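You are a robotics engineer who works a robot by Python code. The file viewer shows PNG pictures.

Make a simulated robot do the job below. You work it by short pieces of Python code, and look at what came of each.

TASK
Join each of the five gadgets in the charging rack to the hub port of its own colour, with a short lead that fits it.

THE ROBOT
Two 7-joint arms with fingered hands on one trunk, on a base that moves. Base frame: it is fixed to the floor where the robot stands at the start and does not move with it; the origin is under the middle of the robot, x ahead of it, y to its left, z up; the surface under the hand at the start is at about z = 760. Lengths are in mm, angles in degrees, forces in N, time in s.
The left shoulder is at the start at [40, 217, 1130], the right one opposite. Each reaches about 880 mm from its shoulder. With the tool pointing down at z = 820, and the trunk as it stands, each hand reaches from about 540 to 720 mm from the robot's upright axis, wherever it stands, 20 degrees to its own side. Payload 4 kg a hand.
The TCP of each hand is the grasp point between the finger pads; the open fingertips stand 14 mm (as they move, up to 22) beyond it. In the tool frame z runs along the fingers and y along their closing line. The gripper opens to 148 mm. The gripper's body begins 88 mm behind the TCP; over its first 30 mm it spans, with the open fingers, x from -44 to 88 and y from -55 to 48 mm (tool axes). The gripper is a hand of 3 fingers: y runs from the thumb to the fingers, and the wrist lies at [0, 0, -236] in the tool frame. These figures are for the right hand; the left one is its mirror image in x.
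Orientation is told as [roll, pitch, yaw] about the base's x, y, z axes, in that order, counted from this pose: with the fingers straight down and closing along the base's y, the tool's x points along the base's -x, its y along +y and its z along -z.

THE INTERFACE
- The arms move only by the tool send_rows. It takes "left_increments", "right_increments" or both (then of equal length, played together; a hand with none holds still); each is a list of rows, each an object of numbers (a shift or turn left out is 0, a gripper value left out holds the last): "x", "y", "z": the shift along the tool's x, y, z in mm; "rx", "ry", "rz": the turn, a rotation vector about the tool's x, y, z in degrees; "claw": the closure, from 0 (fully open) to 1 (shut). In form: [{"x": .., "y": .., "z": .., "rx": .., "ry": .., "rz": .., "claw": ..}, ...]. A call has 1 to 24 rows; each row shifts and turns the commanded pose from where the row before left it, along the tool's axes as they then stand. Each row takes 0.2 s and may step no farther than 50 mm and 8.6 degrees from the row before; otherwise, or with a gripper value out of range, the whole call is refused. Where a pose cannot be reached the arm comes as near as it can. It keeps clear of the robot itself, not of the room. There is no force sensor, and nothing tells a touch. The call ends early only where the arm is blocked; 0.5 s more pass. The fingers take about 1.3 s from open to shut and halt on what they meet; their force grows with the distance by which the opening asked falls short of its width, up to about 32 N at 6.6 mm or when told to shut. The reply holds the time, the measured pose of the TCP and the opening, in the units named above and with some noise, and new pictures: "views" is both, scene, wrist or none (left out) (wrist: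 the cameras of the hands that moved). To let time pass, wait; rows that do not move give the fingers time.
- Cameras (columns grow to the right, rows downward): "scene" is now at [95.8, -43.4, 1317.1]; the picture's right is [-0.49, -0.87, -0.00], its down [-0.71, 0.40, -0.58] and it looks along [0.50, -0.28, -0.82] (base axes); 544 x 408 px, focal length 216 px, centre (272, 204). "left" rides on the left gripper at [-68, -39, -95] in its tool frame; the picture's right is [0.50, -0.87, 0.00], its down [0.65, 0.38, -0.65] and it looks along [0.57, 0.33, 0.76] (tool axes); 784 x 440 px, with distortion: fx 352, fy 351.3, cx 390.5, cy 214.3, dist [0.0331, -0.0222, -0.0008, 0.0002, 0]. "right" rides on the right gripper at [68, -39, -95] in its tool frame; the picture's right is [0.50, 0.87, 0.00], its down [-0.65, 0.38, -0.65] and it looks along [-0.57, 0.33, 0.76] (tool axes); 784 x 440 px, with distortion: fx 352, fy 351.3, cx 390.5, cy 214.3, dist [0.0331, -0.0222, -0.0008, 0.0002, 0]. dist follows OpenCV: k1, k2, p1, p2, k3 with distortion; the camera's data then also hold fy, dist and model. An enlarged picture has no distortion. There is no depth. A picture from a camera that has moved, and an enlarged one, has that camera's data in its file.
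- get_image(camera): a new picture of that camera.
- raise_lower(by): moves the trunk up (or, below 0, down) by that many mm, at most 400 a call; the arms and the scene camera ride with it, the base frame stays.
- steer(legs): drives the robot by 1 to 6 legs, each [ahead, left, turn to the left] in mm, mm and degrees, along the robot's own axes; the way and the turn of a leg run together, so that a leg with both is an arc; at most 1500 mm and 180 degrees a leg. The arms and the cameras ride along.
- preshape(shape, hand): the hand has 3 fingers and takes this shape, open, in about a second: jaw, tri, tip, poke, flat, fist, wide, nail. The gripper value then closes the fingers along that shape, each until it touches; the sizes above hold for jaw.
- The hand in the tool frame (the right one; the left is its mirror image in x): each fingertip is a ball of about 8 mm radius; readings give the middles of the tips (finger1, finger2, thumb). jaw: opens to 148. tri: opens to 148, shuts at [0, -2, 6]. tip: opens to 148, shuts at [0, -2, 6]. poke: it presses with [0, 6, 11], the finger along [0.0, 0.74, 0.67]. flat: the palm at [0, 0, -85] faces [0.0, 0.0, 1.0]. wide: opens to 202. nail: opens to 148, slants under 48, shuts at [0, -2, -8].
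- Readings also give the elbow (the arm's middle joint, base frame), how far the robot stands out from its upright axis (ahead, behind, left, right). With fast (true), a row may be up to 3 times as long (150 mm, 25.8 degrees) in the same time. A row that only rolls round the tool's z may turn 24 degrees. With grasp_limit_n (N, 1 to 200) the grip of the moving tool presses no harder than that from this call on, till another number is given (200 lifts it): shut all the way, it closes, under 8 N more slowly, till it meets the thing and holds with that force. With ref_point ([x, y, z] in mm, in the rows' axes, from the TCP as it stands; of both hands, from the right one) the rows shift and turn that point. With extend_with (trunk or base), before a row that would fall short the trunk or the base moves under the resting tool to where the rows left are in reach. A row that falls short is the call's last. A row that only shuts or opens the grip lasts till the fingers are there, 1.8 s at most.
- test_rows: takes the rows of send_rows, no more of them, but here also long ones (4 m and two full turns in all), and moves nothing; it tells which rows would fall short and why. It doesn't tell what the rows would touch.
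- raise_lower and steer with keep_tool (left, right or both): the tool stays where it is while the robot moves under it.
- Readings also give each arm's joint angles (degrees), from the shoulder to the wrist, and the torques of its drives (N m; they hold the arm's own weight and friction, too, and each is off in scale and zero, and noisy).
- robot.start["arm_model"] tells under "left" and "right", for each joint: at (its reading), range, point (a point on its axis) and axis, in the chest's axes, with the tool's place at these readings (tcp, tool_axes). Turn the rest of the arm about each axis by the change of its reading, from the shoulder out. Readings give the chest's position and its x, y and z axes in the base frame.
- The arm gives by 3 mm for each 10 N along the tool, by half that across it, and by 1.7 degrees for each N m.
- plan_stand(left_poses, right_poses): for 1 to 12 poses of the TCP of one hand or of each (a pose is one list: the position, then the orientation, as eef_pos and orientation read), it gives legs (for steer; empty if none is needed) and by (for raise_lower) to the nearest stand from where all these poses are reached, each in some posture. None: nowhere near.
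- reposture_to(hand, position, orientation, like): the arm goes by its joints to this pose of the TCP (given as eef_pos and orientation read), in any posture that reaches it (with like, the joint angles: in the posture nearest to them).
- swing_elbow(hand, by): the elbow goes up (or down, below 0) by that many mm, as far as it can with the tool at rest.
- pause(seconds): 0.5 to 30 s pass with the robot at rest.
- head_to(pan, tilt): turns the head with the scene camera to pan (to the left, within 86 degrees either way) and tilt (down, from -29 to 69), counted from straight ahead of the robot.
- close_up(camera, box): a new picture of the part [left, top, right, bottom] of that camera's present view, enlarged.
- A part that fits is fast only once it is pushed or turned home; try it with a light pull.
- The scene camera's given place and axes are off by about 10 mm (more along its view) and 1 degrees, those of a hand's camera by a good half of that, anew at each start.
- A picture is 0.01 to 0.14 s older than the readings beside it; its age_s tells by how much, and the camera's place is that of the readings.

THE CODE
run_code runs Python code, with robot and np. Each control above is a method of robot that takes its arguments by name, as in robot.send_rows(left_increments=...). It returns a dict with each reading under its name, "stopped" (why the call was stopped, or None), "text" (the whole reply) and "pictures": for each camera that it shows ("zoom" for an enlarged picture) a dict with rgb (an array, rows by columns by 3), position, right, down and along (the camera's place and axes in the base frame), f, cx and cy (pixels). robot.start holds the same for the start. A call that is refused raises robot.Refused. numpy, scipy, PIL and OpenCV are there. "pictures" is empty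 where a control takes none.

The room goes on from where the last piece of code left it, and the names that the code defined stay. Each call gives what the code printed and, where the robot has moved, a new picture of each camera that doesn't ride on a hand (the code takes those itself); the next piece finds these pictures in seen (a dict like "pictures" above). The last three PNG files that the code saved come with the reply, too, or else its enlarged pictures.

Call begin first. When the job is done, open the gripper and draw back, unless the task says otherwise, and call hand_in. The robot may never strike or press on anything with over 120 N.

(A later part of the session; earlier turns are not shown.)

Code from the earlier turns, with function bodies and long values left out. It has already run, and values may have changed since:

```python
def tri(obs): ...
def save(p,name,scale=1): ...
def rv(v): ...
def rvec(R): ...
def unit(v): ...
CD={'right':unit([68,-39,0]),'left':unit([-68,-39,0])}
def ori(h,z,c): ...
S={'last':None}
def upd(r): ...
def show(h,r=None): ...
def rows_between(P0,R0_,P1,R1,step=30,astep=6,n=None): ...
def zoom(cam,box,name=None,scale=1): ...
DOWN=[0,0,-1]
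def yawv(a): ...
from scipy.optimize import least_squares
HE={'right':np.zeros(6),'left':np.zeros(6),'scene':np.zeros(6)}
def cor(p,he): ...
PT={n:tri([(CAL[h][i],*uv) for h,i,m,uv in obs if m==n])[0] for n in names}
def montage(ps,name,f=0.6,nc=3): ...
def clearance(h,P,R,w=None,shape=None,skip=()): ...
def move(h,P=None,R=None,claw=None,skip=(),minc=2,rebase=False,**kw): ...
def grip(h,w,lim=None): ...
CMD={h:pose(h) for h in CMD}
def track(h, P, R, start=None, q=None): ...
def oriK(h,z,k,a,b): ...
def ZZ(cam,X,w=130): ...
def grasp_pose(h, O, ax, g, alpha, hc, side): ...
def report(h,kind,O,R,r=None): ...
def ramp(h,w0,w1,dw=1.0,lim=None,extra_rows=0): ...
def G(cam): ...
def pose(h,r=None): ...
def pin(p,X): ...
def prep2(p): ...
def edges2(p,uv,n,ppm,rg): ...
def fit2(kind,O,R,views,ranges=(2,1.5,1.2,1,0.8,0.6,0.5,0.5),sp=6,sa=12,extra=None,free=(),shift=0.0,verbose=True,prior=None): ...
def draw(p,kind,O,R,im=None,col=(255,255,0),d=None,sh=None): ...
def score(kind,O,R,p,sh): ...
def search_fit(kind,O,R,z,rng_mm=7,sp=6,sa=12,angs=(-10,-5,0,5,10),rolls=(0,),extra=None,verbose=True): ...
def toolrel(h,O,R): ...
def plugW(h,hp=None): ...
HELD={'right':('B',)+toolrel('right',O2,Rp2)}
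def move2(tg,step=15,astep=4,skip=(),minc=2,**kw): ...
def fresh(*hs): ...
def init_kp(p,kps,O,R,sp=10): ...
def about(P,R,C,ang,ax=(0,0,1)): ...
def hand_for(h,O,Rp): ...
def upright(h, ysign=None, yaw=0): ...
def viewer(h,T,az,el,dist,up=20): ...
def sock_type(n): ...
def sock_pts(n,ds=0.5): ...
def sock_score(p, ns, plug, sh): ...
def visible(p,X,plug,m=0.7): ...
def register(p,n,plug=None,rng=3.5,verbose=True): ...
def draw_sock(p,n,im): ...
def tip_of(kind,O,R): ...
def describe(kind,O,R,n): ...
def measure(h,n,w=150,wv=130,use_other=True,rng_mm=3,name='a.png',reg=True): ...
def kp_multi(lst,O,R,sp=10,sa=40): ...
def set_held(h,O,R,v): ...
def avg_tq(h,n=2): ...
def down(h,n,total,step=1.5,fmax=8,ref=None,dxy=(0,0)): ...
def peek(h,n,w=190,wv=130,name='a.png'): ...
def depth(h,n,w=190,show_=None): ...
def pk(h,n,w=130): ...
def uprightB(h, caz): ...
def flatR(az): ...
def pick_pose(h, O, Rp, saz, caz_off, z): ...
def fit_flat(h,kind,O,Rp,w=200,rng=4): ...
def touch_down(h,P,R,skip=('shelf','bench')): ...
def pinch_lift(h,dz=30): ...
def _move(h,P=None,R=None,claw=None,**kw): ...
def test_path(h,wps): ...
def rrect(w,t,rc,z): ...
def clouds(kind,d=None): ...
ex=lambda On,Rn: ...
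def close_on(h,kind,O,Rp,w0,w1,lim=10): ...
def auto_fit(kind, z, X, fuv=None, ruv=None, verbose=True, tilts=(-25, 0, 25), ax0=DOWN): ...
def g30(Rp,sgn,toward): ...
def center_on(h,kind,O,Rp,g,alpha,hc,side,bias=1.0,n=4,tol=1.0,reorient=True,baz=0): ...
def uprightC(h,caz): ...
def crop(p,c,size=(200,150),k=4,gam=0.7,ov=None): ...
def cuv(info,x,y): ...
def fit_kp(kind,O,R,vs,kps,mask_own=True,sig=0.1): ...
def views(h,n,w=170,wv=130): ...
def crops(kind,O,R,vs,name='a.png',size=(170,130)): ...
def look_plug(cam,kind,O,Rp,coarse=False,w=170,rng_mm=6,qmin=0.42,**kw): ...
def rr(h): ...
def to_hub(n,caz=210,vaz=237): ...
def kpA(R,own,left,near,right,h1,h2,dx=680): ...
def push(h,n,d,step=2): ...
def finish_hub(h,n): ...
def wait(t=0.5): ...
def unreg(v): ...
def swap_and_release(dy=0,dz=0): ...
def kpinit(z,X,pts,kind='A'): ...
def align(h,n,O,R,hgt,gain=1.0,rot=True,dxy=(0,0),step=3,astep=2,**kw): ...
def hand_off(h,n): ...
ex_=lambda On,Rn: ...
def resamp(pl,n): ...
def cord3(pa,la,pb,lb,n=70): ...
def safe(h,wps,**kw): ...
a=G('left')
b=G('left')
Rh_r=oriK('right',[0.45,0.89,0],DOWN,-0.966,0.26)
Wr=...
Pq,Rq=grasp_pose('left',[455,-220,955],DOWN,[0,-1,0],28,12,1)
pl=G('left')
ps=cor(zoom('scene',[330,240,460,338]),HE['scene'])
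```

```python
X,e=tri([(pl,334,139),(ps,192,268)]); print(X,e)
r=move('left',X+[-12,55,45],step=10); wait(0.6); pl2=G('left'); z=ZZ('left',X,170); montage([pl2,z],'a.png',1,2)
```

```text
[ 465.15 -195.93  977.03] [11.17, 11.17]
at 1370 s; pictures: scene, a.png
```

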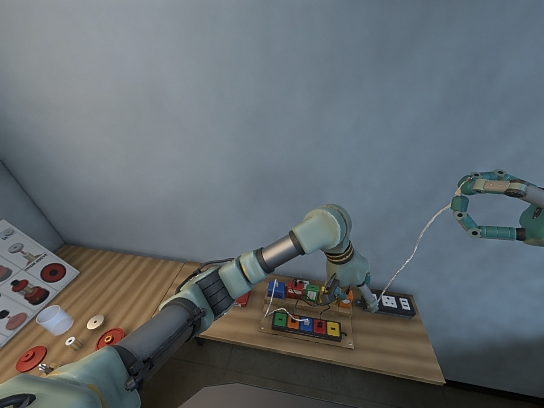

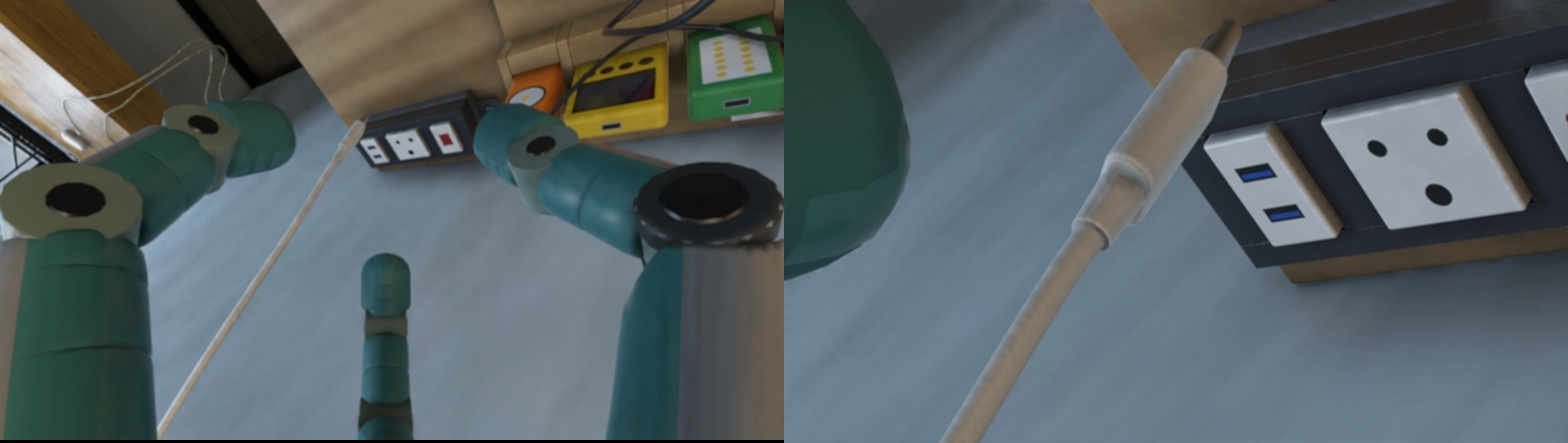

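```python
X2,e=tri([(pl,334,139),(pl2,349,137),(ps,192,268)]); print(X2,e)
O,Rp=auto_fit('C',z,X,fuv=(420,60),ruv=(342,185),tilts=(-12,0,12)); print('normal az',np.degrees(np.arctan2(Rp[1,1],Rp[0,1]))%180+180); save(draw(z,'C',O,Rp),'a.png')
```

```text
[ 461.7  -195.56  975.54] [7.47, 7.44, 14.88]
85 [ 457.4 -195.9  961.7] [ 0.02 -0.01 -1.  ] x az 128
67 [ 459.9 -200.3  957.7] [ 0.07 -0.1  -0.99] x az 130
62 [ 457.8 -196.4  962.1] [ 0.12 -0.18 -0.98] x az 128
62 [ 458.5 -197.7  960.6] [ 0.11 -0.16 -0.98] x az 129
fit [(85, 116)] O [ 457.35 -195.83  961.74] axis [ 0.02 -0.01 -1.  ] x [ 0.61 -0.79  0.02]
normal az 218.00828160051384
at 1370 s; pictures: a.png
```

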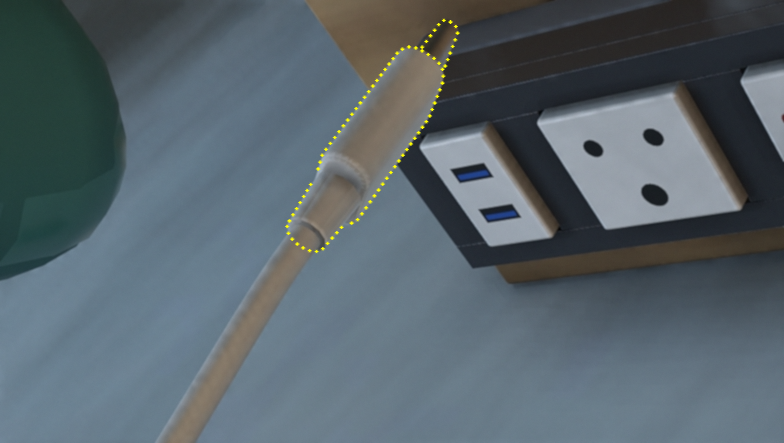

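```python
def gdir(Rp,toward,deg):
    n=Rp[:,1]*np.sign(Rp[:,1]@toward); return rv(-Rp[:,2]*deg)@n
g=gdir(Rp,yawv(220),12); P,R=grasp_pose('left',O,Rp[:,2],g,28,12.5,1); print(P,R[:,2],{k:round(v) for k,v in clearance('left',P,R,65).items() if v<90})
r=safe('left',[(P-g*50+[0,0,22],R),(P-g*14+[0,0,3],R)],step=7,astep=3); wait(1)
z,O,Rp=look_plug('left','C',O,Rp); g=gdir(Rp,yawv(220),12)
z,O,Rp=center_on('left','C',O,Rp,g,28,12.5,1,bias=1.6)
montage([G('left'),draw(z,'C',O,Rp)],'a.png',1,2)
```

```text
[ 458.81 -193.47  979.55] [-0.28 -0.37 -0.88] {'wall': 76}
look q 0.84 [ 456.9 -195.8  962.8] [ 0.01 -0.02 -1.  ] x az 308
off [-10.   -9.4  -2.7]
look q 0.84 [ 458.4 -195.   963.5] [ 0.01 -0.02 -1.  ] x az 309
off [ 0.1  0.1 -0.7]
tips in plug frame [[-29.7, 25.9, -22.4], [37.9, 11.6, -23.3], [-6.3, -33.1, 5.6]] mean [  0.6   1.5 -13.4] | tilt 27.9 o [ 3.9  6.6 16.9] ax [0.24 0.4  0.88] x [-0.94  0.34  0.1 ]
at 1379 s; pictures: scene, a.png
```

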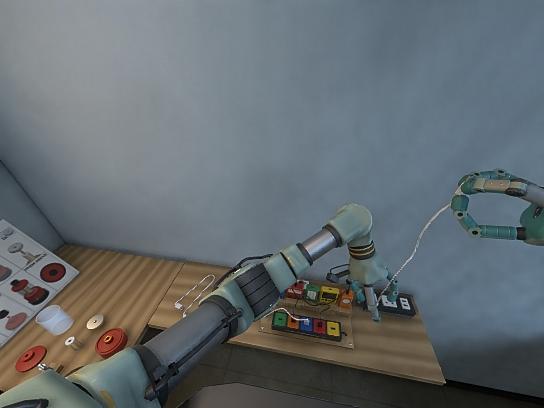

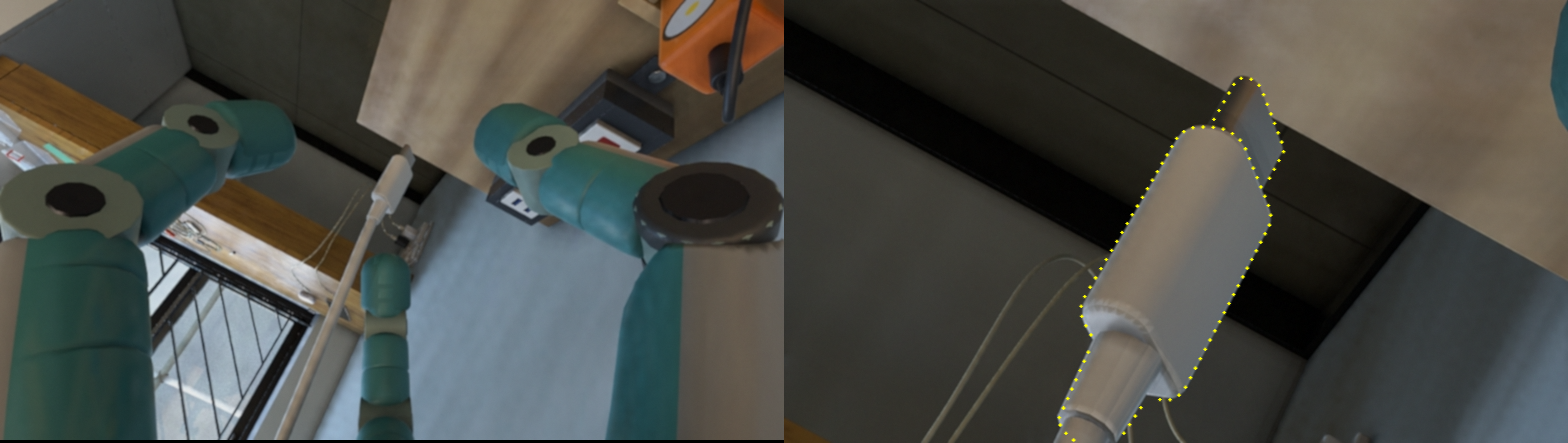

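```python
z,O,Rp=close_on('left','C',O,Rp,65,27,lim=8)
```

```text
7.2 [[-10.4, 5.5, 5.5], [9.5, 5.4, 6.2], [0.3, -11.6, 5.2]]
5.5 [[-7.3, 4.8, 4.9], [6.1, 2.7, 3.1], [0.2, -8.7, 5.6]]
fit [(43, 54)] O [ 452.24 -195.    963.61] axis [-0.28 -0.33 -0.9 ] x [ 0.42 -0.89  0.19]
tips in plug frame [[1.1, 8.6, -13.9], [12.0, 0.7, -16.0], [1.8, -6.8, -12.8]] mean [  5.    0.8 -14.2] | tilt 3.4 o [ 6.2  1.1 18.5] ax [0.05 0.03 1.  ] x [-1.    0.07  0.05]
at 1388 s; pictures: scene, a.png
```

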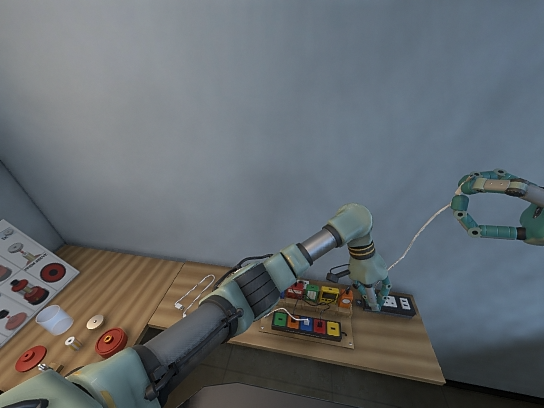

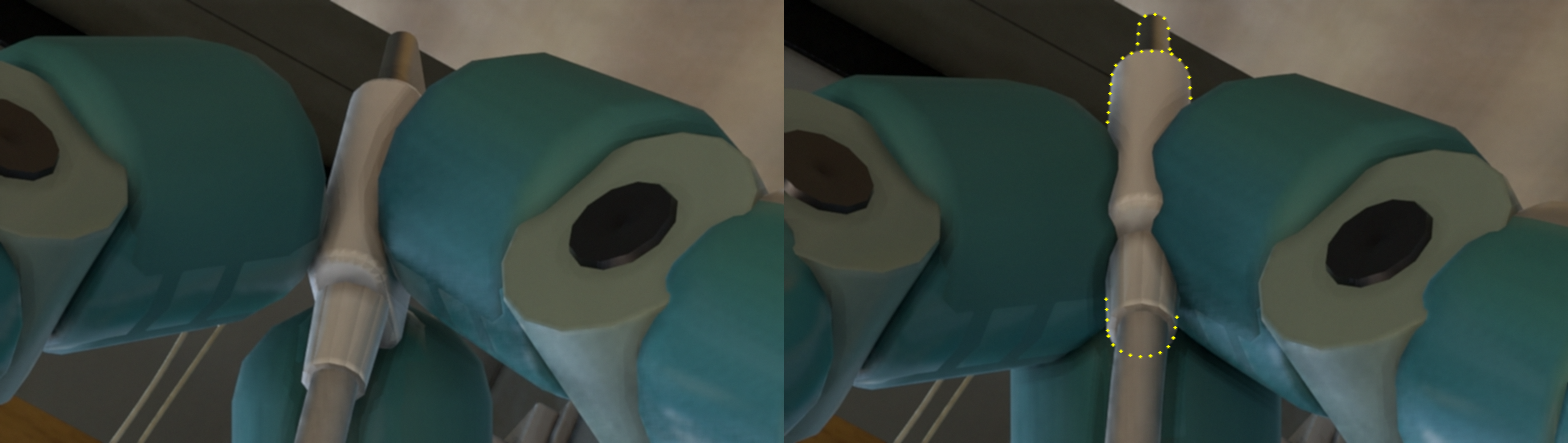

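```python
fresh(); Rl_=ori('left',[0,-0.2,-0.98],yawv(145))
Rr1=oriK('right',[0.5,0.8,-0.3],DOWN,-0.966,0.26); Rr2=oriK('right',[0.35,0.7,-0.6],DOWN,-0.966,0.26)
WL=[([450,-170,1130],Rl_),([450,-170,1230],Rl_)]; WR=[([445,-360,1230],Rr1),([450,-335,1070],Rr2)]
RR=ori('right',[0,0.5,-0.866],[-0.866,-0.433,-0.25])
print(test_path('left',WL)); print(test_path('right',WR+[([440,-335,1010],RR)]))
```

```text
every row is in reach
every row is in reach
at 1388 s; pictures: scene
```

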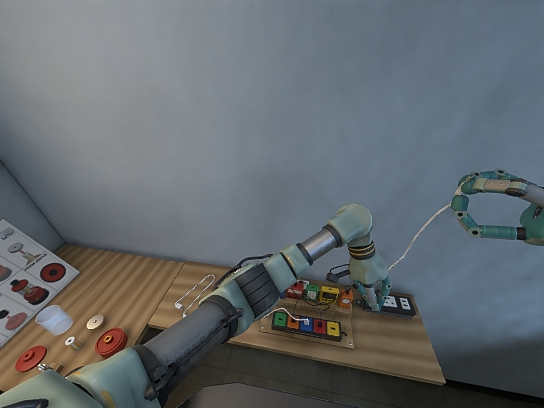

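```python
r=move2({'left':WL[0],'right':WR[0]},step=12); r=move2({'left':WL[1],'right':WR[1]},step=10); wait(0.5); print(rr('left'),rr('right'))
r=move('right',[448,-315,1020],step=10)
r=ramp('right',17,60,3); wait(1.5); b=G('right')
upd(robot.preshape(shape='jaw',hand='right')); grip('right',90,200)
r=move('right',[440,-335,1010],RR,rebase=True); wait(0.5); pa=G('right')
r=move('right',[425,-305,960]); wait(0.5); pb=G('right'); show('right'); print(rr('left'))
montage([b,pa,pb,G('left')],'a.png',1,2)
```

```text
(6.3, [9.1, 6.2, 8.7], [5.5, 3.0, 5.6]) (16.4, [15.8, 14.6, 16.3], [-8.6, -8.3, -9.0])
Traceback (most recent call last):
  File "code20", line 38, in move
    r=_move(h,P,R,claw,**kw)
  File "code74", line 5, in _move
    p_,R_=_pose(h,r); dp=np.linalg.norm(p_-CMD[h][0]); da=np.linalg.norm(rvec(R_@CMD[h][1].T))
          ~~~~~^^^^^
  File "code7", line 20, in pose
    r=r or S['last']; return toW(r[h+'_eef_pos']), WR.T@o2R(r[h+'_orientation'])
                             ~~~^^^^^^^^^^^^^^^^^
  File "code7", line 3, in toW
    def toW(P): return WR.T@(np.array(P,float)-WO)
                       ^^^^
AttributeError: 'list' object has no attribute 'T'
at 1399 s; pictures: scene
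```

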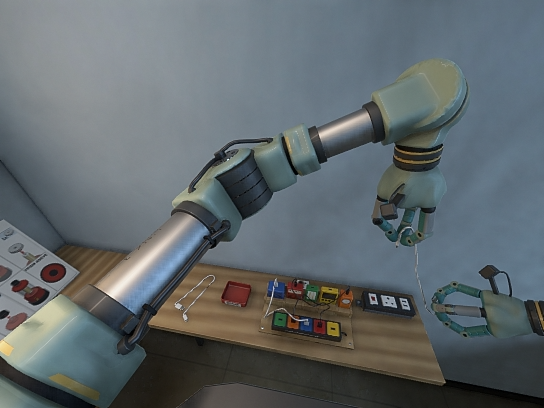

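```python
WR=rv([0,0,-12.8]); fresh(); show('left'); show('right')
r=ramp('right',17,60,3); wait(1.5); b=G('right')
upd(robot.preshape(shape='jaw',hand='right')); grip('right',90,200)
r=move('right',[440,-335,1010],RR,rebase=True); wait(0.5); pa=G('right')
r=move('right',[425,-305,960]); wait(0.5); pb=G('right'); show('right'); print(rr('left'))
montage([b,pa,pb,G('left')],'a.png',1,2)
```

```text
left P [ 449.6 -170.  1230.3] z [-0.01 -0.2  -0.98] c [-0.82  0.56 -0.11] w 6.5 q [  94  -10  -64   74  135 -131   38] stop None
right P [ 446.4 -317.4 1020.7] z [ 0.35  0.71 -0.61] c [0.5  0.41 0.76] w 16.4 q [ 11  70 -18 106 127 -64  96] stop None
right P [ 425.2 -304.4  959.1] z [ 0.    0.5  -0.87] c [-0.86 -0.43 -0.25] w 89.6 q [  21   43   -6  102  126 -132  -18] stop None
(6.5, [8.7, 6.2, 8.7], [4.2, 3.0, 5.6])
at 1416 s; pictures: scene, a.png
```

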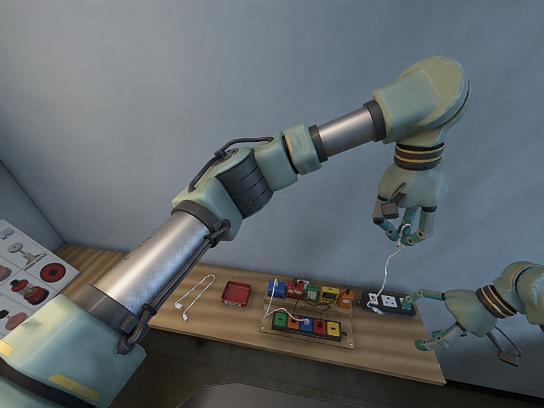

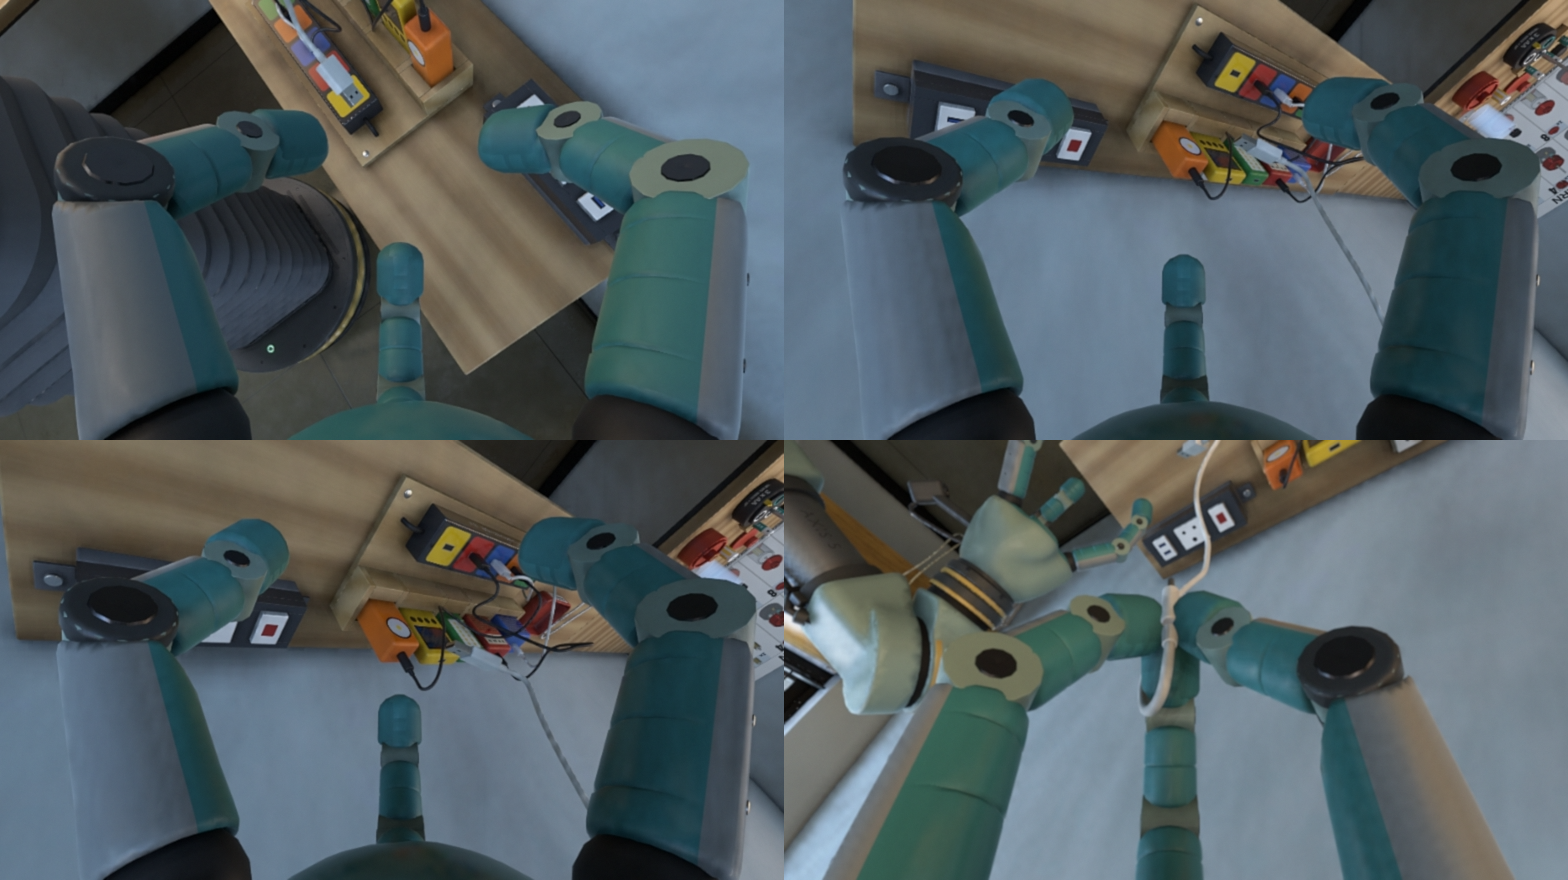

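```python
X,e=tri([(pa,484,153),(pb,487,220),(b,335,73)]); print(X,e)
r=move('right',X+[-5,-70,50],step=12); wait(0.8)
z=ZZ('right',X,170); montage([z['full'],z],'a.png',1,2)
```

```text
[ 457.85 -202.01  947.25] [0.77, 0.75, 0.06]
at 1419 s; pictures: scene, a.png
```

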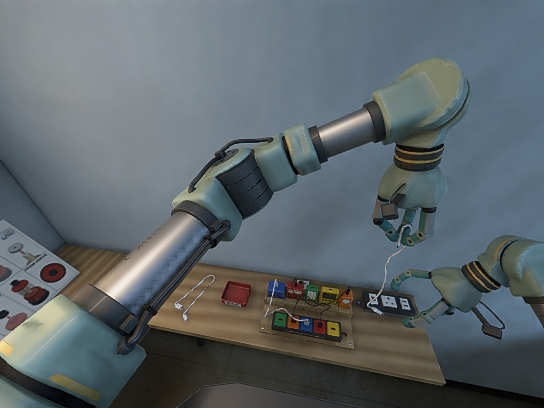

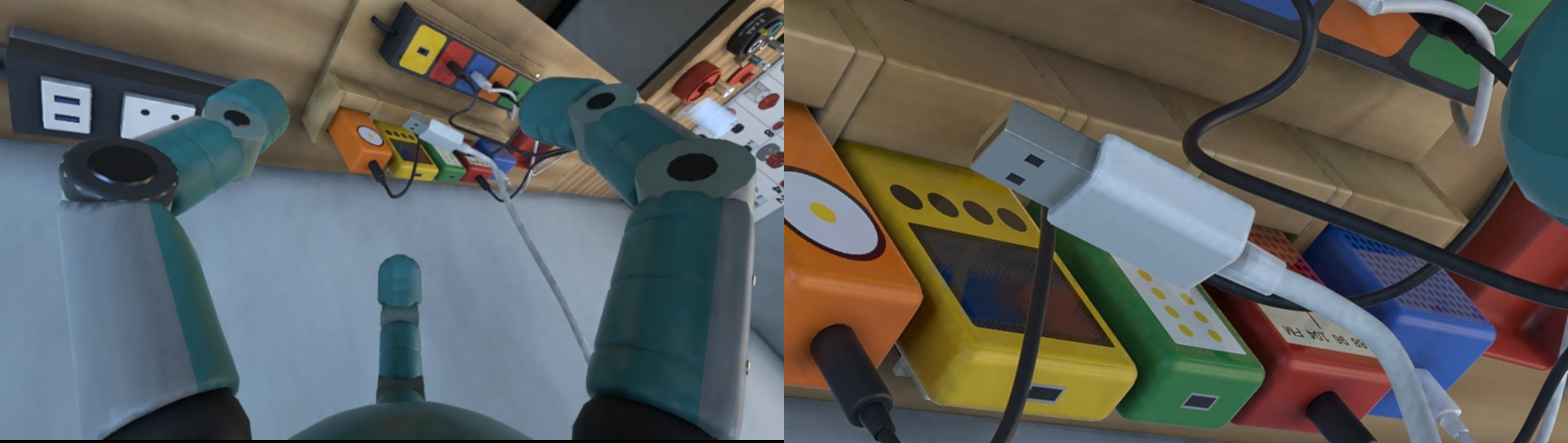

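```python
pts=[((3.05,2.25,6.8),(251,160)),((-3.05,2.25,6.8),(232,179)),((6,2.25,12),(222,128)),((-6,2.25,12),(187,167)),((6,-2.25,12),(231,100)),((7,3.6,-20.5),(458,243)),((-7,3.6,-20.5),(403,288))]
O,Rp=kpinit(z,X,pts); O,Rp=fit2('A',O,Rp,[z],ranges=(1,0.8,0.6,0.5)); print('normal',Rp[:,1].round(2),'lean',np.degrees(np.arccos(-Rp[2,2])),'az',np.degrees(np.arctan2(Rp[1,2],Rp[0,2]))); save(draw(z,'A',O,Rp),'a.png')
```

```text
kp cost 10.7
kp cost 3.4
err 1.289385400116093
fit [(123, 185)] O [ 460.45 -211.14  937.57] axis [ 0.07 -0.81 -0.58] x [ 0.79  0.4  -0.46]
normal [ 0.61 -0.43  0.67] lean 54.40853760132087 az -84.75410486878039
at 1419 s; pictures: a.png
```

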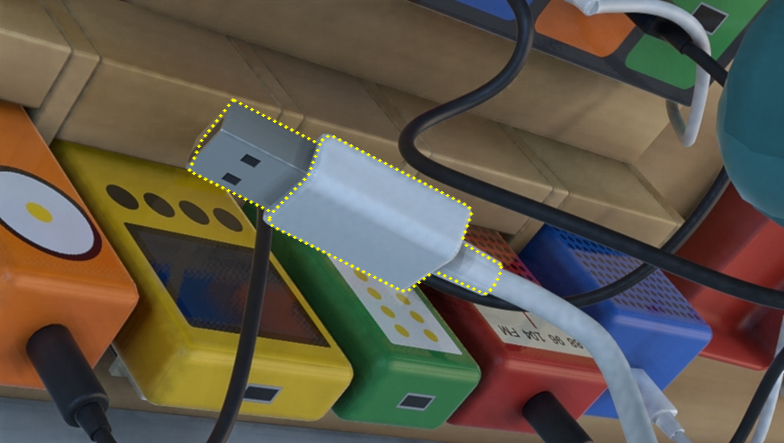

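```python
r=move('right',[400,-350,1010],step=15)
Pc,Rc=CMD['left']; Pn=np.array([415,-225,1235.]); Q=rv([0,0,105]); Rn=Q@Rc
On=Pn+Q@(O-Pc); Rpn=Q@Rp; print(On,Rpn[:,2],track('left',Pn,Rn))
def A_pose(h,O,Rp,delta,tilt,hc,side):
    ax=Rp[:,2]; u=unit(np.array([0,0,1.])-ax*ax[2]); n=Rp[:,1]*np.sign(Rp[:,1]@u); g=rv(-ax*delta)@n
    off=np.degrees(np.arctan2(np.cross(u,g)@-ax,u@g)); w=rv(-ax*90*np.sign(off))@u
    Qt=rv(unit(np.cross(ax,w))*tilt); z_=Qt@ax; gg=Qt@g; c=-0.5*gg+side*0.866*np.cross(z_,gg)
    return O-ax*hc-z_*6,ori(h,z_,c),g,off
P,R,g,off=A_pose('right',On,Rpn,11,12,13,-1); print(P,R[:,2],R@CD['right'],off,{k:round(v) for k,v in clearance('right',P,R,65,skip=('other',)).items() if v<90})
print(test_path('right',[(P-R[:,2]*40+[0,-40,-20],R),(P,R)]),track('right',P,R))
r=safe('left',[(Pn,Rn)],step=6,astep=3); wait(1.5); show('left'); print(rr('left'))
```

```text
[ 451.92 -203.89  942.32] [ 0.76  0.28 -0.58] (array([ 115.,  -20.,  -90.,   68.,  139., -109.,  118.]), 'fail at 0.85')
[ 437.95 -210.37  953.3 ] [ 0.67  0.47 -0.57] [-0.65  0.02 -0.76] 45.40742533951743 {}
every row is in reach (array([  -0.,   -2.,   25.,  128.,   81., -112.,  -44.]), 16)
Traceback (most recent call last):
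  File "code218", line 11, in <module>
    r=safe('left',[(Pn,Rn)],step=6,astep=3); wait(1.5); show('left'); print(rr('left'))
  File "code201", line 4, in safe
    for P_,R_ in wps: r=move(h,P_,R_,**kw)
                        ~~~~^^^^^^^^^^^^^^
  File "code20", line 38, in move
    r=_move(h,P,R,claw,**kw)
  File "code74", line 7, in _move
    CMD[h]=(p_,R_); raise RuntimeError('fell short %.0f mm %.0f deg: '%(dp,da)+r['text'][:300])
                    ^^^^^^^^^^^^^^^^^^^^^^^^^^^^^^^^^^^^^^^^^^^^^^^^^^^^^^^^^^^^^^^^^^^^^^^^^^^
RuntimeError: fell short 3 mm 5 deg: time_s: 1428.1
left_eef_pos: [347.8, -489.2, 1233.3]
left_orientation: [12.0, 0.5, -97.5]
left_gripper_width: 6.5
left_shape: jaw
left_fingertips: [[-5.9, 6.4, 4.2], [4.9, 2.1, 3.4], [0.2, -8.7, 5.6]]
left_joint angles: [116.1, -22.3, -90.1, 66.6, 140.5, -111.6, 130.3]
left_joint torques: [16.23, 3.
at 1428 s; pictures: scene
```

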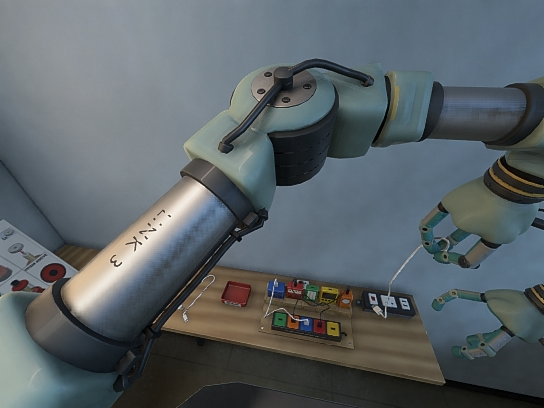

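```python
wait(1); fresh('left'); Pn,Rn=CMD['left']; Q=Rn@Rc.T; On=Pn+Q@(O-Pc); Rpn=Q@Rp; print(On,Rpn[:,2])
P,R,g,off=A_pose('right',On,Rpn,11,12,13,-1)
u_=unit(np.array([0,0,1.])-Rpn[:,2]*Rpn[2,2]); back=-R[:,2]*25-unit(0.5*u_+g)*35
r=safe('right',[(P+back+[-20,-70,0],R),(P+back,R)],step=14,astep=6,claw=1-80/148); wait(0.6); show('right')
z=ZZ('right',On-Rpn[:,2]*8,200); montage([z['full'],draw(z,'A',On,Rpn)],'a.png',1,2)
```

```text
[ 455.74 -205.21  941.39] [ 0.79  0.21 -0.58]
right P [ 412.3 -241.2  939. ] z [ 0.72  0.41 -0.56] c [-0.64  0.08 -0.76] w 79.4 q [-12  12  18 131  73 -87 -43] stop None
at 1435 s; pictures: scene, a.png
```

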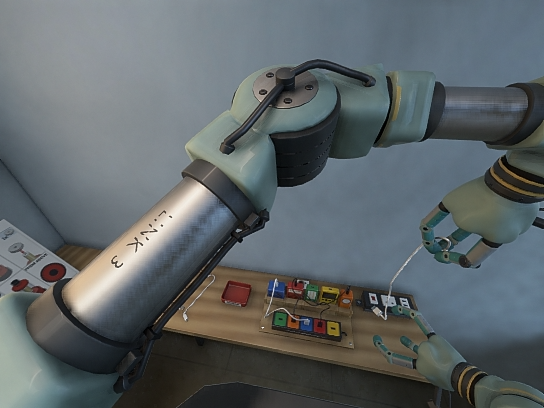

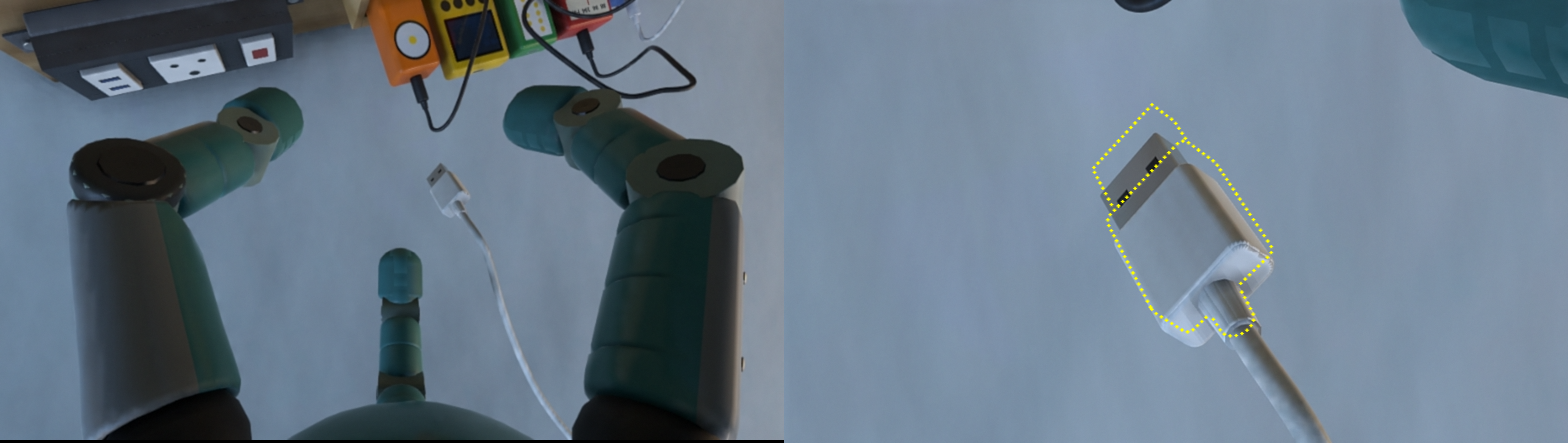

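```python
O,Rp=search_fit('A',On,Rpn,z,rng_mm=6,angs=(-6,0,6),rolls=(-10,0,10)); d1=draw(z,'A',O,Rp)
P,R,g,off=A_pose('right',O,Rp,11,12,13,-1); print(off)
r=move('right',P+back*0.35,R,step=6,astep=3); grip('right',65,200); wait(0.8)
z,O,Rp=look_plug('right','A',O,Rp); montage([d1,z['full'],draw(z,'A',O,Rp)],'a.png',1,2)
```

```text
fit [(95, 158)] O [ 458.55 -204.34  944.33] axis [ 0.83  0.22 -0.52] x [-0.5   0.71 -0.5 ]
46.87130392145272
look q 0.61 [ 458.3 -204.7  945.4] [ 0.82  0.2  -0.53] x az 126
at 1439 s; pictures: scene, a.png
```

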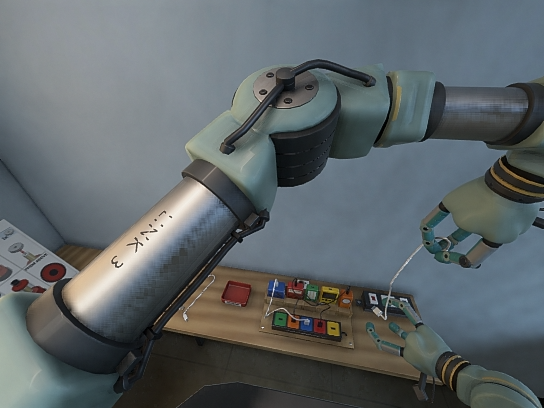

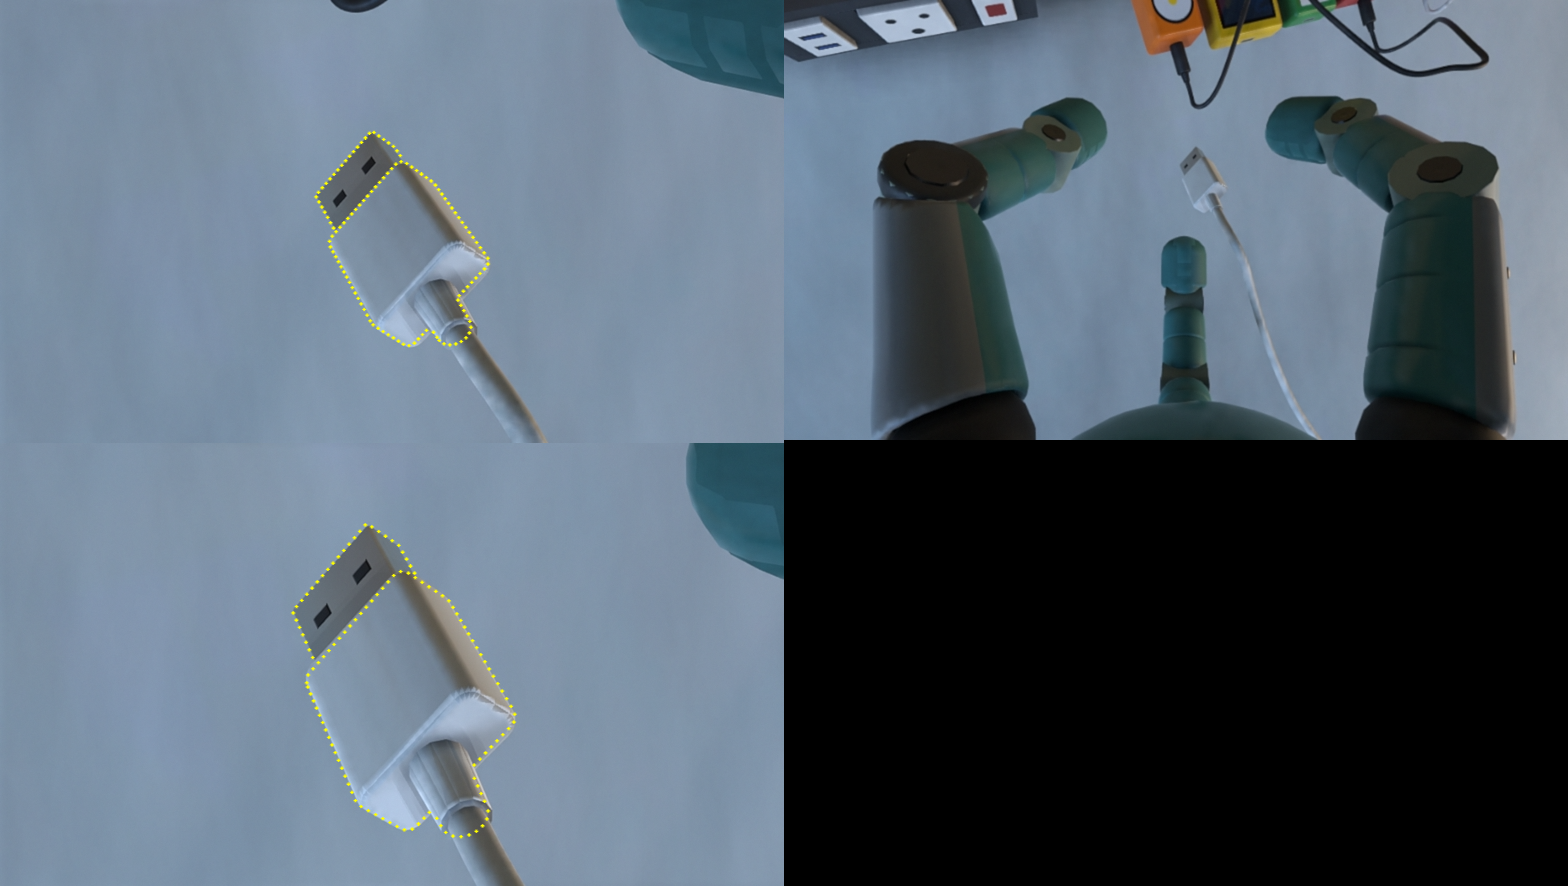

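```python
def center_A(h,O,Rp,delta,tilt,hc,side,bias,baz,n=4,tol=1.0):
    for i in range(n):
        P,R,g,off=A_pose(h,O,Rp,delta,tilt,hc,side); gg=rv(-Rp[:,2]*baz)@g
        if i>0: R=CMD[h][1]
        Pm,Rm=pose(h); d=O-Rp[:,2]*hc+gg*bias-(Pm+Rm[:,2]*6); print('off',d.round(1))
        if i>0 and np.linalg.norm(d)<tol: break
        Pc,Rc=CMD[h]; move(h,Pc+Rc[:,2]*6+d-R[:,2]*6,R,step=5,astep=2); wait(1.0)
        z,O,Rp=look_plug(h,'A',O,Rp,w=190)
    report(h,'A',O,Rp); return z,O,Rp
z,O,Rp=center_A('right',O,Rp,12,12,13,-1,2.8,20)
montage([z['full'],draw(z,'A',O,Rp)],'a.png',1,2)
```

```text
off [ 9.7 13.6  6.8]
look q 0.61 [ 459.6 -205.8  944.7] [ 0.82  0.2  -0.53] x az 126
off [-0.1 -0.4  0.2]
tips in plug frame [[39.1, 14.5, -21.2], [-29.1, 29.4, -11.0], [-6.0, -36.8, -5.9]] mean [  1.3   2.4 -12.7] | tilt 12.2 o [-0.1 -5.7 17.8] ax [-0.04 -0.21  0.98] x [0.74 0.65 0.17]
at 1441 s; pictures: scene, a.png
```

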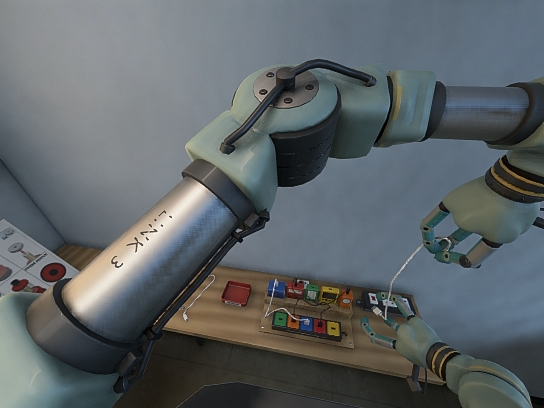

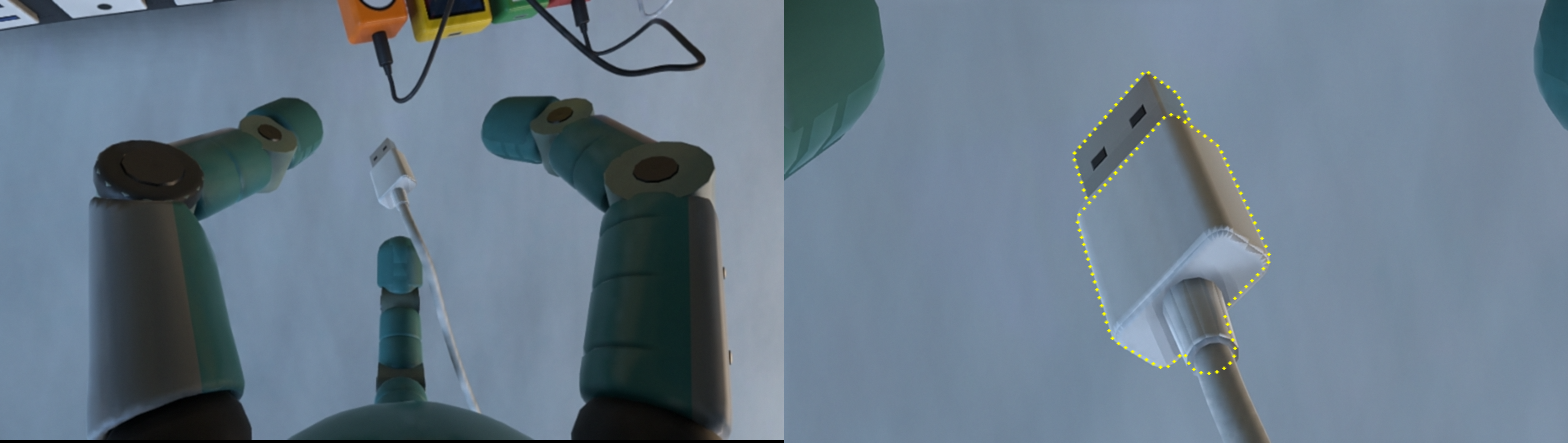

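```python
ramp('right',65,28,3); wait(0.5); ramp('right',28,14,1,lim=12); print(rr('right')); ims=[ZZ('right',O-Rp[:,2]*9,190)]
for w in (10,6):
    grip('right',w); wait(0.5); print(w,rr('right')); ims.append(ZZ('right',O-Rp[:,2]*9,190))
montage(ims+[G('left')],'a.png',1,2); print(rr('left'))
```

```text
(14.2, [15.4, 15.5, 15.2], [5.9, 6.4, 5.8])
10 (9.7, [11.2, 10.3, 11.6], [5.3, 4.9, 5.5])
6 (8.3, [5.6, 9.4, 10.1], [3.3, 3.8, 5.0])
(6.5, [8.7, 5.3, 8.7], [4.2, 3.4, 5.6])
at 1450 s; pictures: scene, a.png
```

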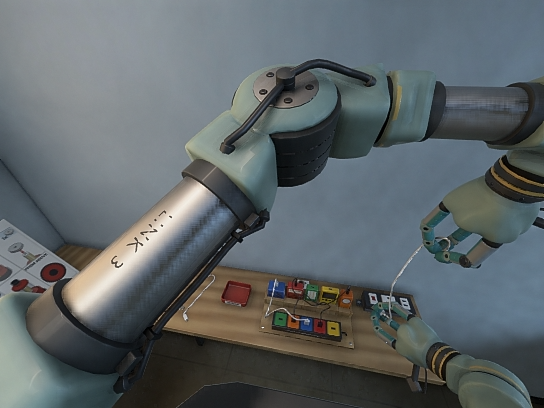

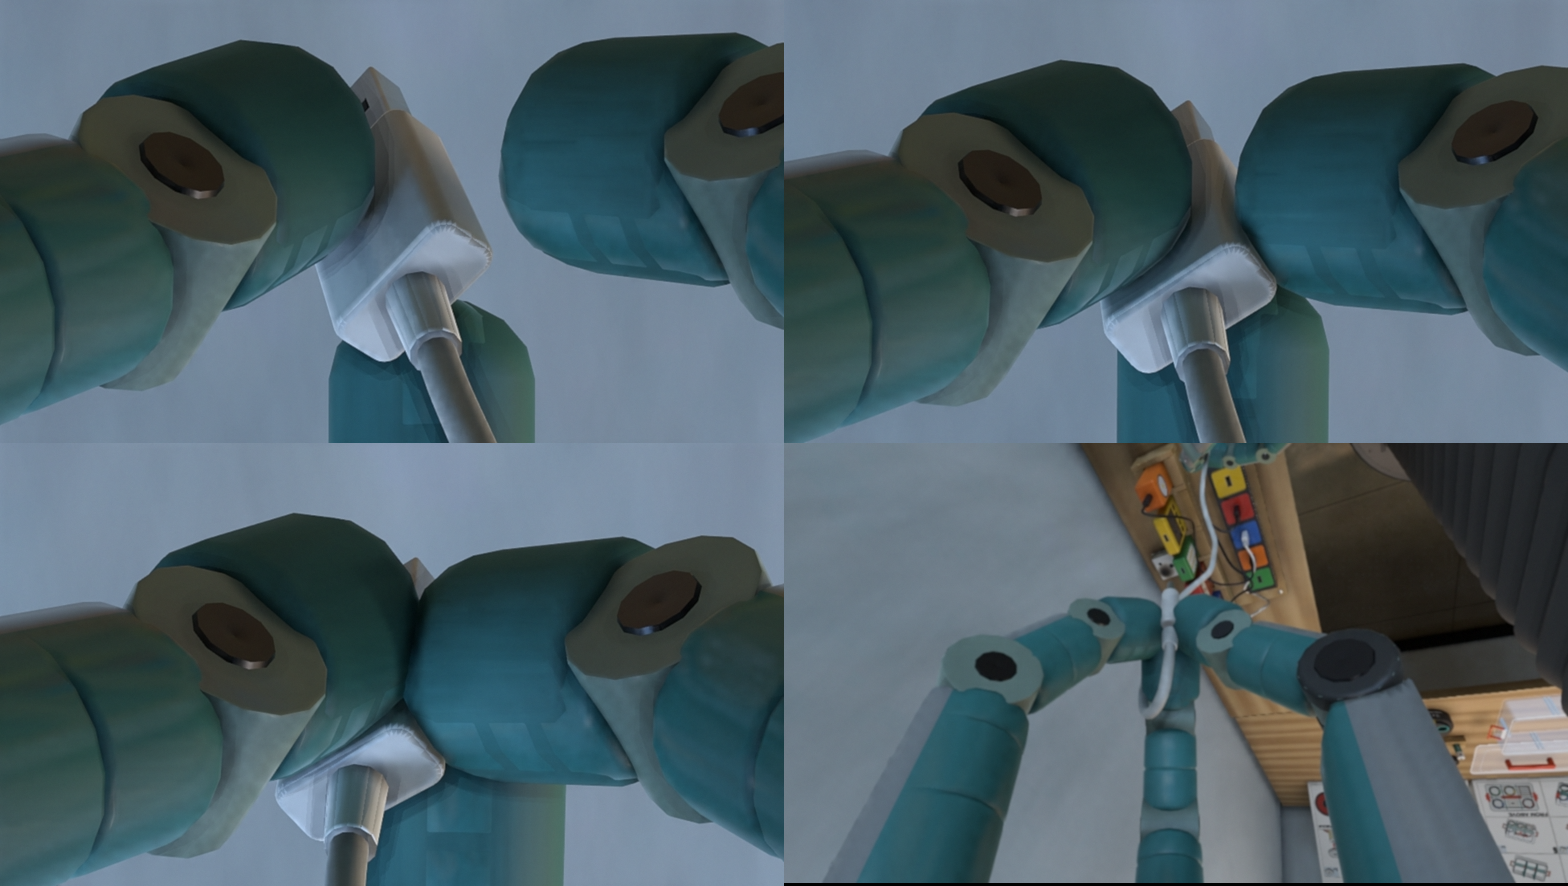

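```python
z=ims[-1]; Ph,Rh_=z['hand']; Mx=np.diag([-1,1,1.]); Ra=Mx@np.array([[0.95,0.27,-0.15],[-0.26,0.96,0.08],[0.17,-0.03,0.99]])@Mx
U_,_,V_=np.linalg.svd(Ra); Ra=Rh_@(U_@V_); Oa=Ph+Rh_@np.array([-4.5,-2.5,16])
sx=1 if (pin(z,np.array([Oa+Ra@[6,0,12]]))[0][0]>pin(z,np.array([Oa+Ra@[-6,0,12]]))[0][0]) else -1; sy=np.sign((z['position']-Oa)@Ra[:,1])
kp=[((6*sx,2.25*sy,12),(415,115)),((7*sx,3.1*sy,-20.9),(408,262)),((7*sx,-3.1*sy,-20.9),(441,323)),((-7*sx,3.1*sy,-20.9),(279,352)),((-7*sx,-3.1*sy,-20.9),(313,394)),((0,0,-28.9),(350,403))]
def ex2(On,Rn):
    ppm=z['f']/((On-z['position'])@z['along']); r_=((pin(z,np.array([k[0] for k in kp],float)@Rn.T+On)-np.array([k[1] for k in kp],float))/ppm/0.3).ravel()
    tp=np.array(S['last']['right_fingertips'])@Rh_.T+Ph; loc=(tp-On)@Rn
    return np.r_[r_,(loc[1,1]+loc[2,1])/0.7]
s=least_squares(lambda x:np.r_[ex2(Oa+x[:3],Ra@rv(x[3:])),x[:3]/4,x[3:]/15],np.zeros(6)); O2,R2=Oa+s.x[:3],Ra@rv(s.x[3:]); print(ex2(O2,R2).round(1))
report('right','A',O2,R2); HELD['right']=('A',)+toolrel('right',O2,R2); print(HELD['right']); save(draw(z,'A',O2,R2),'a.png')
```

```text
[-0.2  0.1 -1.9  4.8  0.7  0.7 -0.7 -1.   2.   0.1  0.9 -3.8  1.7]
tips in plug frame [[12.9, 1.8, -13.5], [3.7, 9.4, -12.5], [2.4, -8.2, -12.6]] mean [  6.3   1.  -12.9] | tilt 4.3 o [-4.5 -5.8 16.9] ax [-0.06  0.04  1.  ] x [ 0.59  0.81 -0.  ]
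('A', array([-6.8 , -2.76, 16.95]), array([[ 0.91, -0.41, -0.03],
       [ 0.41,  0.91,  0.07],
       [-0.  , -0.07,  1.  ]]))
at 1450 s; pictures: a.png
```

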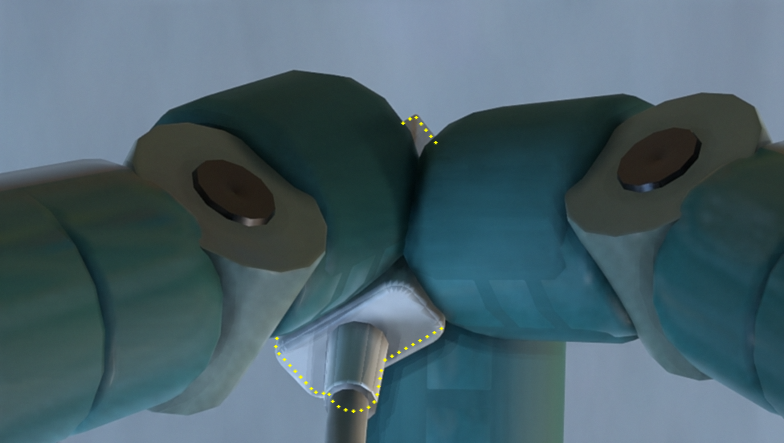

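```python
fresh()
Pr,Rr=hand_for('right',PT['hG']+[0,0,45],uprightC('right',150)); print(Pr,Rr[:,2],Rr@CD['right'])
Pv,Rv=viewer('left',PT['hG'],123,17,310); print(Pv)
Rhalf=CMD['right'][1]@rv(rvec(CMD['right'][1].T@Rr)*0.5); Rl1=ori('left',[0.1,-0.35,-0.93],yawv(165))
wl=[([400,-30,1160],Rl1),([385,190,1070],Rv),(Pv+[10,10,80],Rv),(Pv,Rv)]
wr=[([440,-190,1020],Rhalf),([455,-10,1020],Rr),(Pr+[0,5,90],Rr),(Pr,Rr)]
print(test_path('left',wl)); print(test_path('right',wr)); print({k:round(v) for k,v in clearance('right',Pr-[0,0,45],Rr,10,skip=('other',)).items() if v<60})
rows={h:sum([rows_between(*(a if i else CMD[h]),np.array(b[0],float),b[1],n=6) for i,(a,b) in enumerate(zip([None]+[(np.array(p,float),R_) for p,R_ in w[:-1]],w))],[]) for h,w in (('left',wl),('right',wr))}
print(robot.test_rows(left_increments=rows['left'],right_increments=rows['right'])['text'].split('\n')[0])
```

```text
[464.7   57.2  859.78] [-0.07  0.   -1.  ] [-0.8   0.59  0.06]
[369.18 195.29 892.06]
every row is in reach
right hand would fall short: row 3, 4, 5, 6, 7, 8 (row 3: the arm would meet the other arm; short by 7.0 mm and 4.0 degrees; another posture of the arm reaches the last pose; with extend_with the robot looks for a place from which the rows are in reach)
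{'shelf': 38, 'plate': 32, 'hub': 2, 'rack': 30, 'gB': 26, 'gR': 25, 'gG': 59}
every row is in reach
at 1450 s; pictures: scene
```

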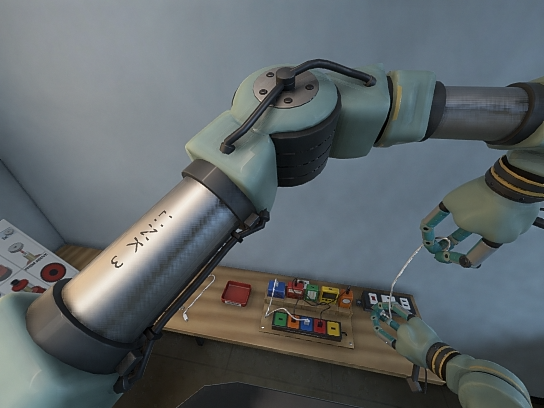

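```python
r=move2({'left':wl[0],'right':wr[0]},step=16,astep=5,grasp_limit_n=8); print(rr('right'))
r=move2({'left':wl[1],'right':wr[1]},step=16,astep=5); print(rr('right')); a=zoom('scene',[200,200,440,380])
r=move2({'left':wl[2],'right':wr[2]},step=14,astep=5); r=move2({'left':wl[3],'right':wr[3]},step=12,astep=5); print(rr('right'),rr('left')); show('left'); show('right')
montage([a,zoom('scene',[200,200,440,380]),G('left'),G('right')],'a.png',1,2)
```

```text
(6.1, [8.2, 11.1, 12.9], [5.3, 5.2, 5.7])
(4.9, [9.5, 11.1, 12.9], [5.3, 5.2, 5.7])
(4.9, [9.5, 11.1, 12.9], [5.3, 5.2, 5.7]) (6.5, [8.7, 5.3, 8.7], [4.2, 3.4, 5.6])
left P [368.4 195.2 893.1] z [ 0.43 -0.66 -0.61] c [-0.33  0.52 -0.79] w 6.5 q [-13  36  -4 122  86 -69 -83] stop None
right P [462.9  58.4 859.9] z [-0.07 -0.   -1.  ] c [-0.8   0.59  0.06] w 4.9 q [  49   -2  -62   72   89 -126   81] stop None
at 1464 s; pictures: scene, a.png
```

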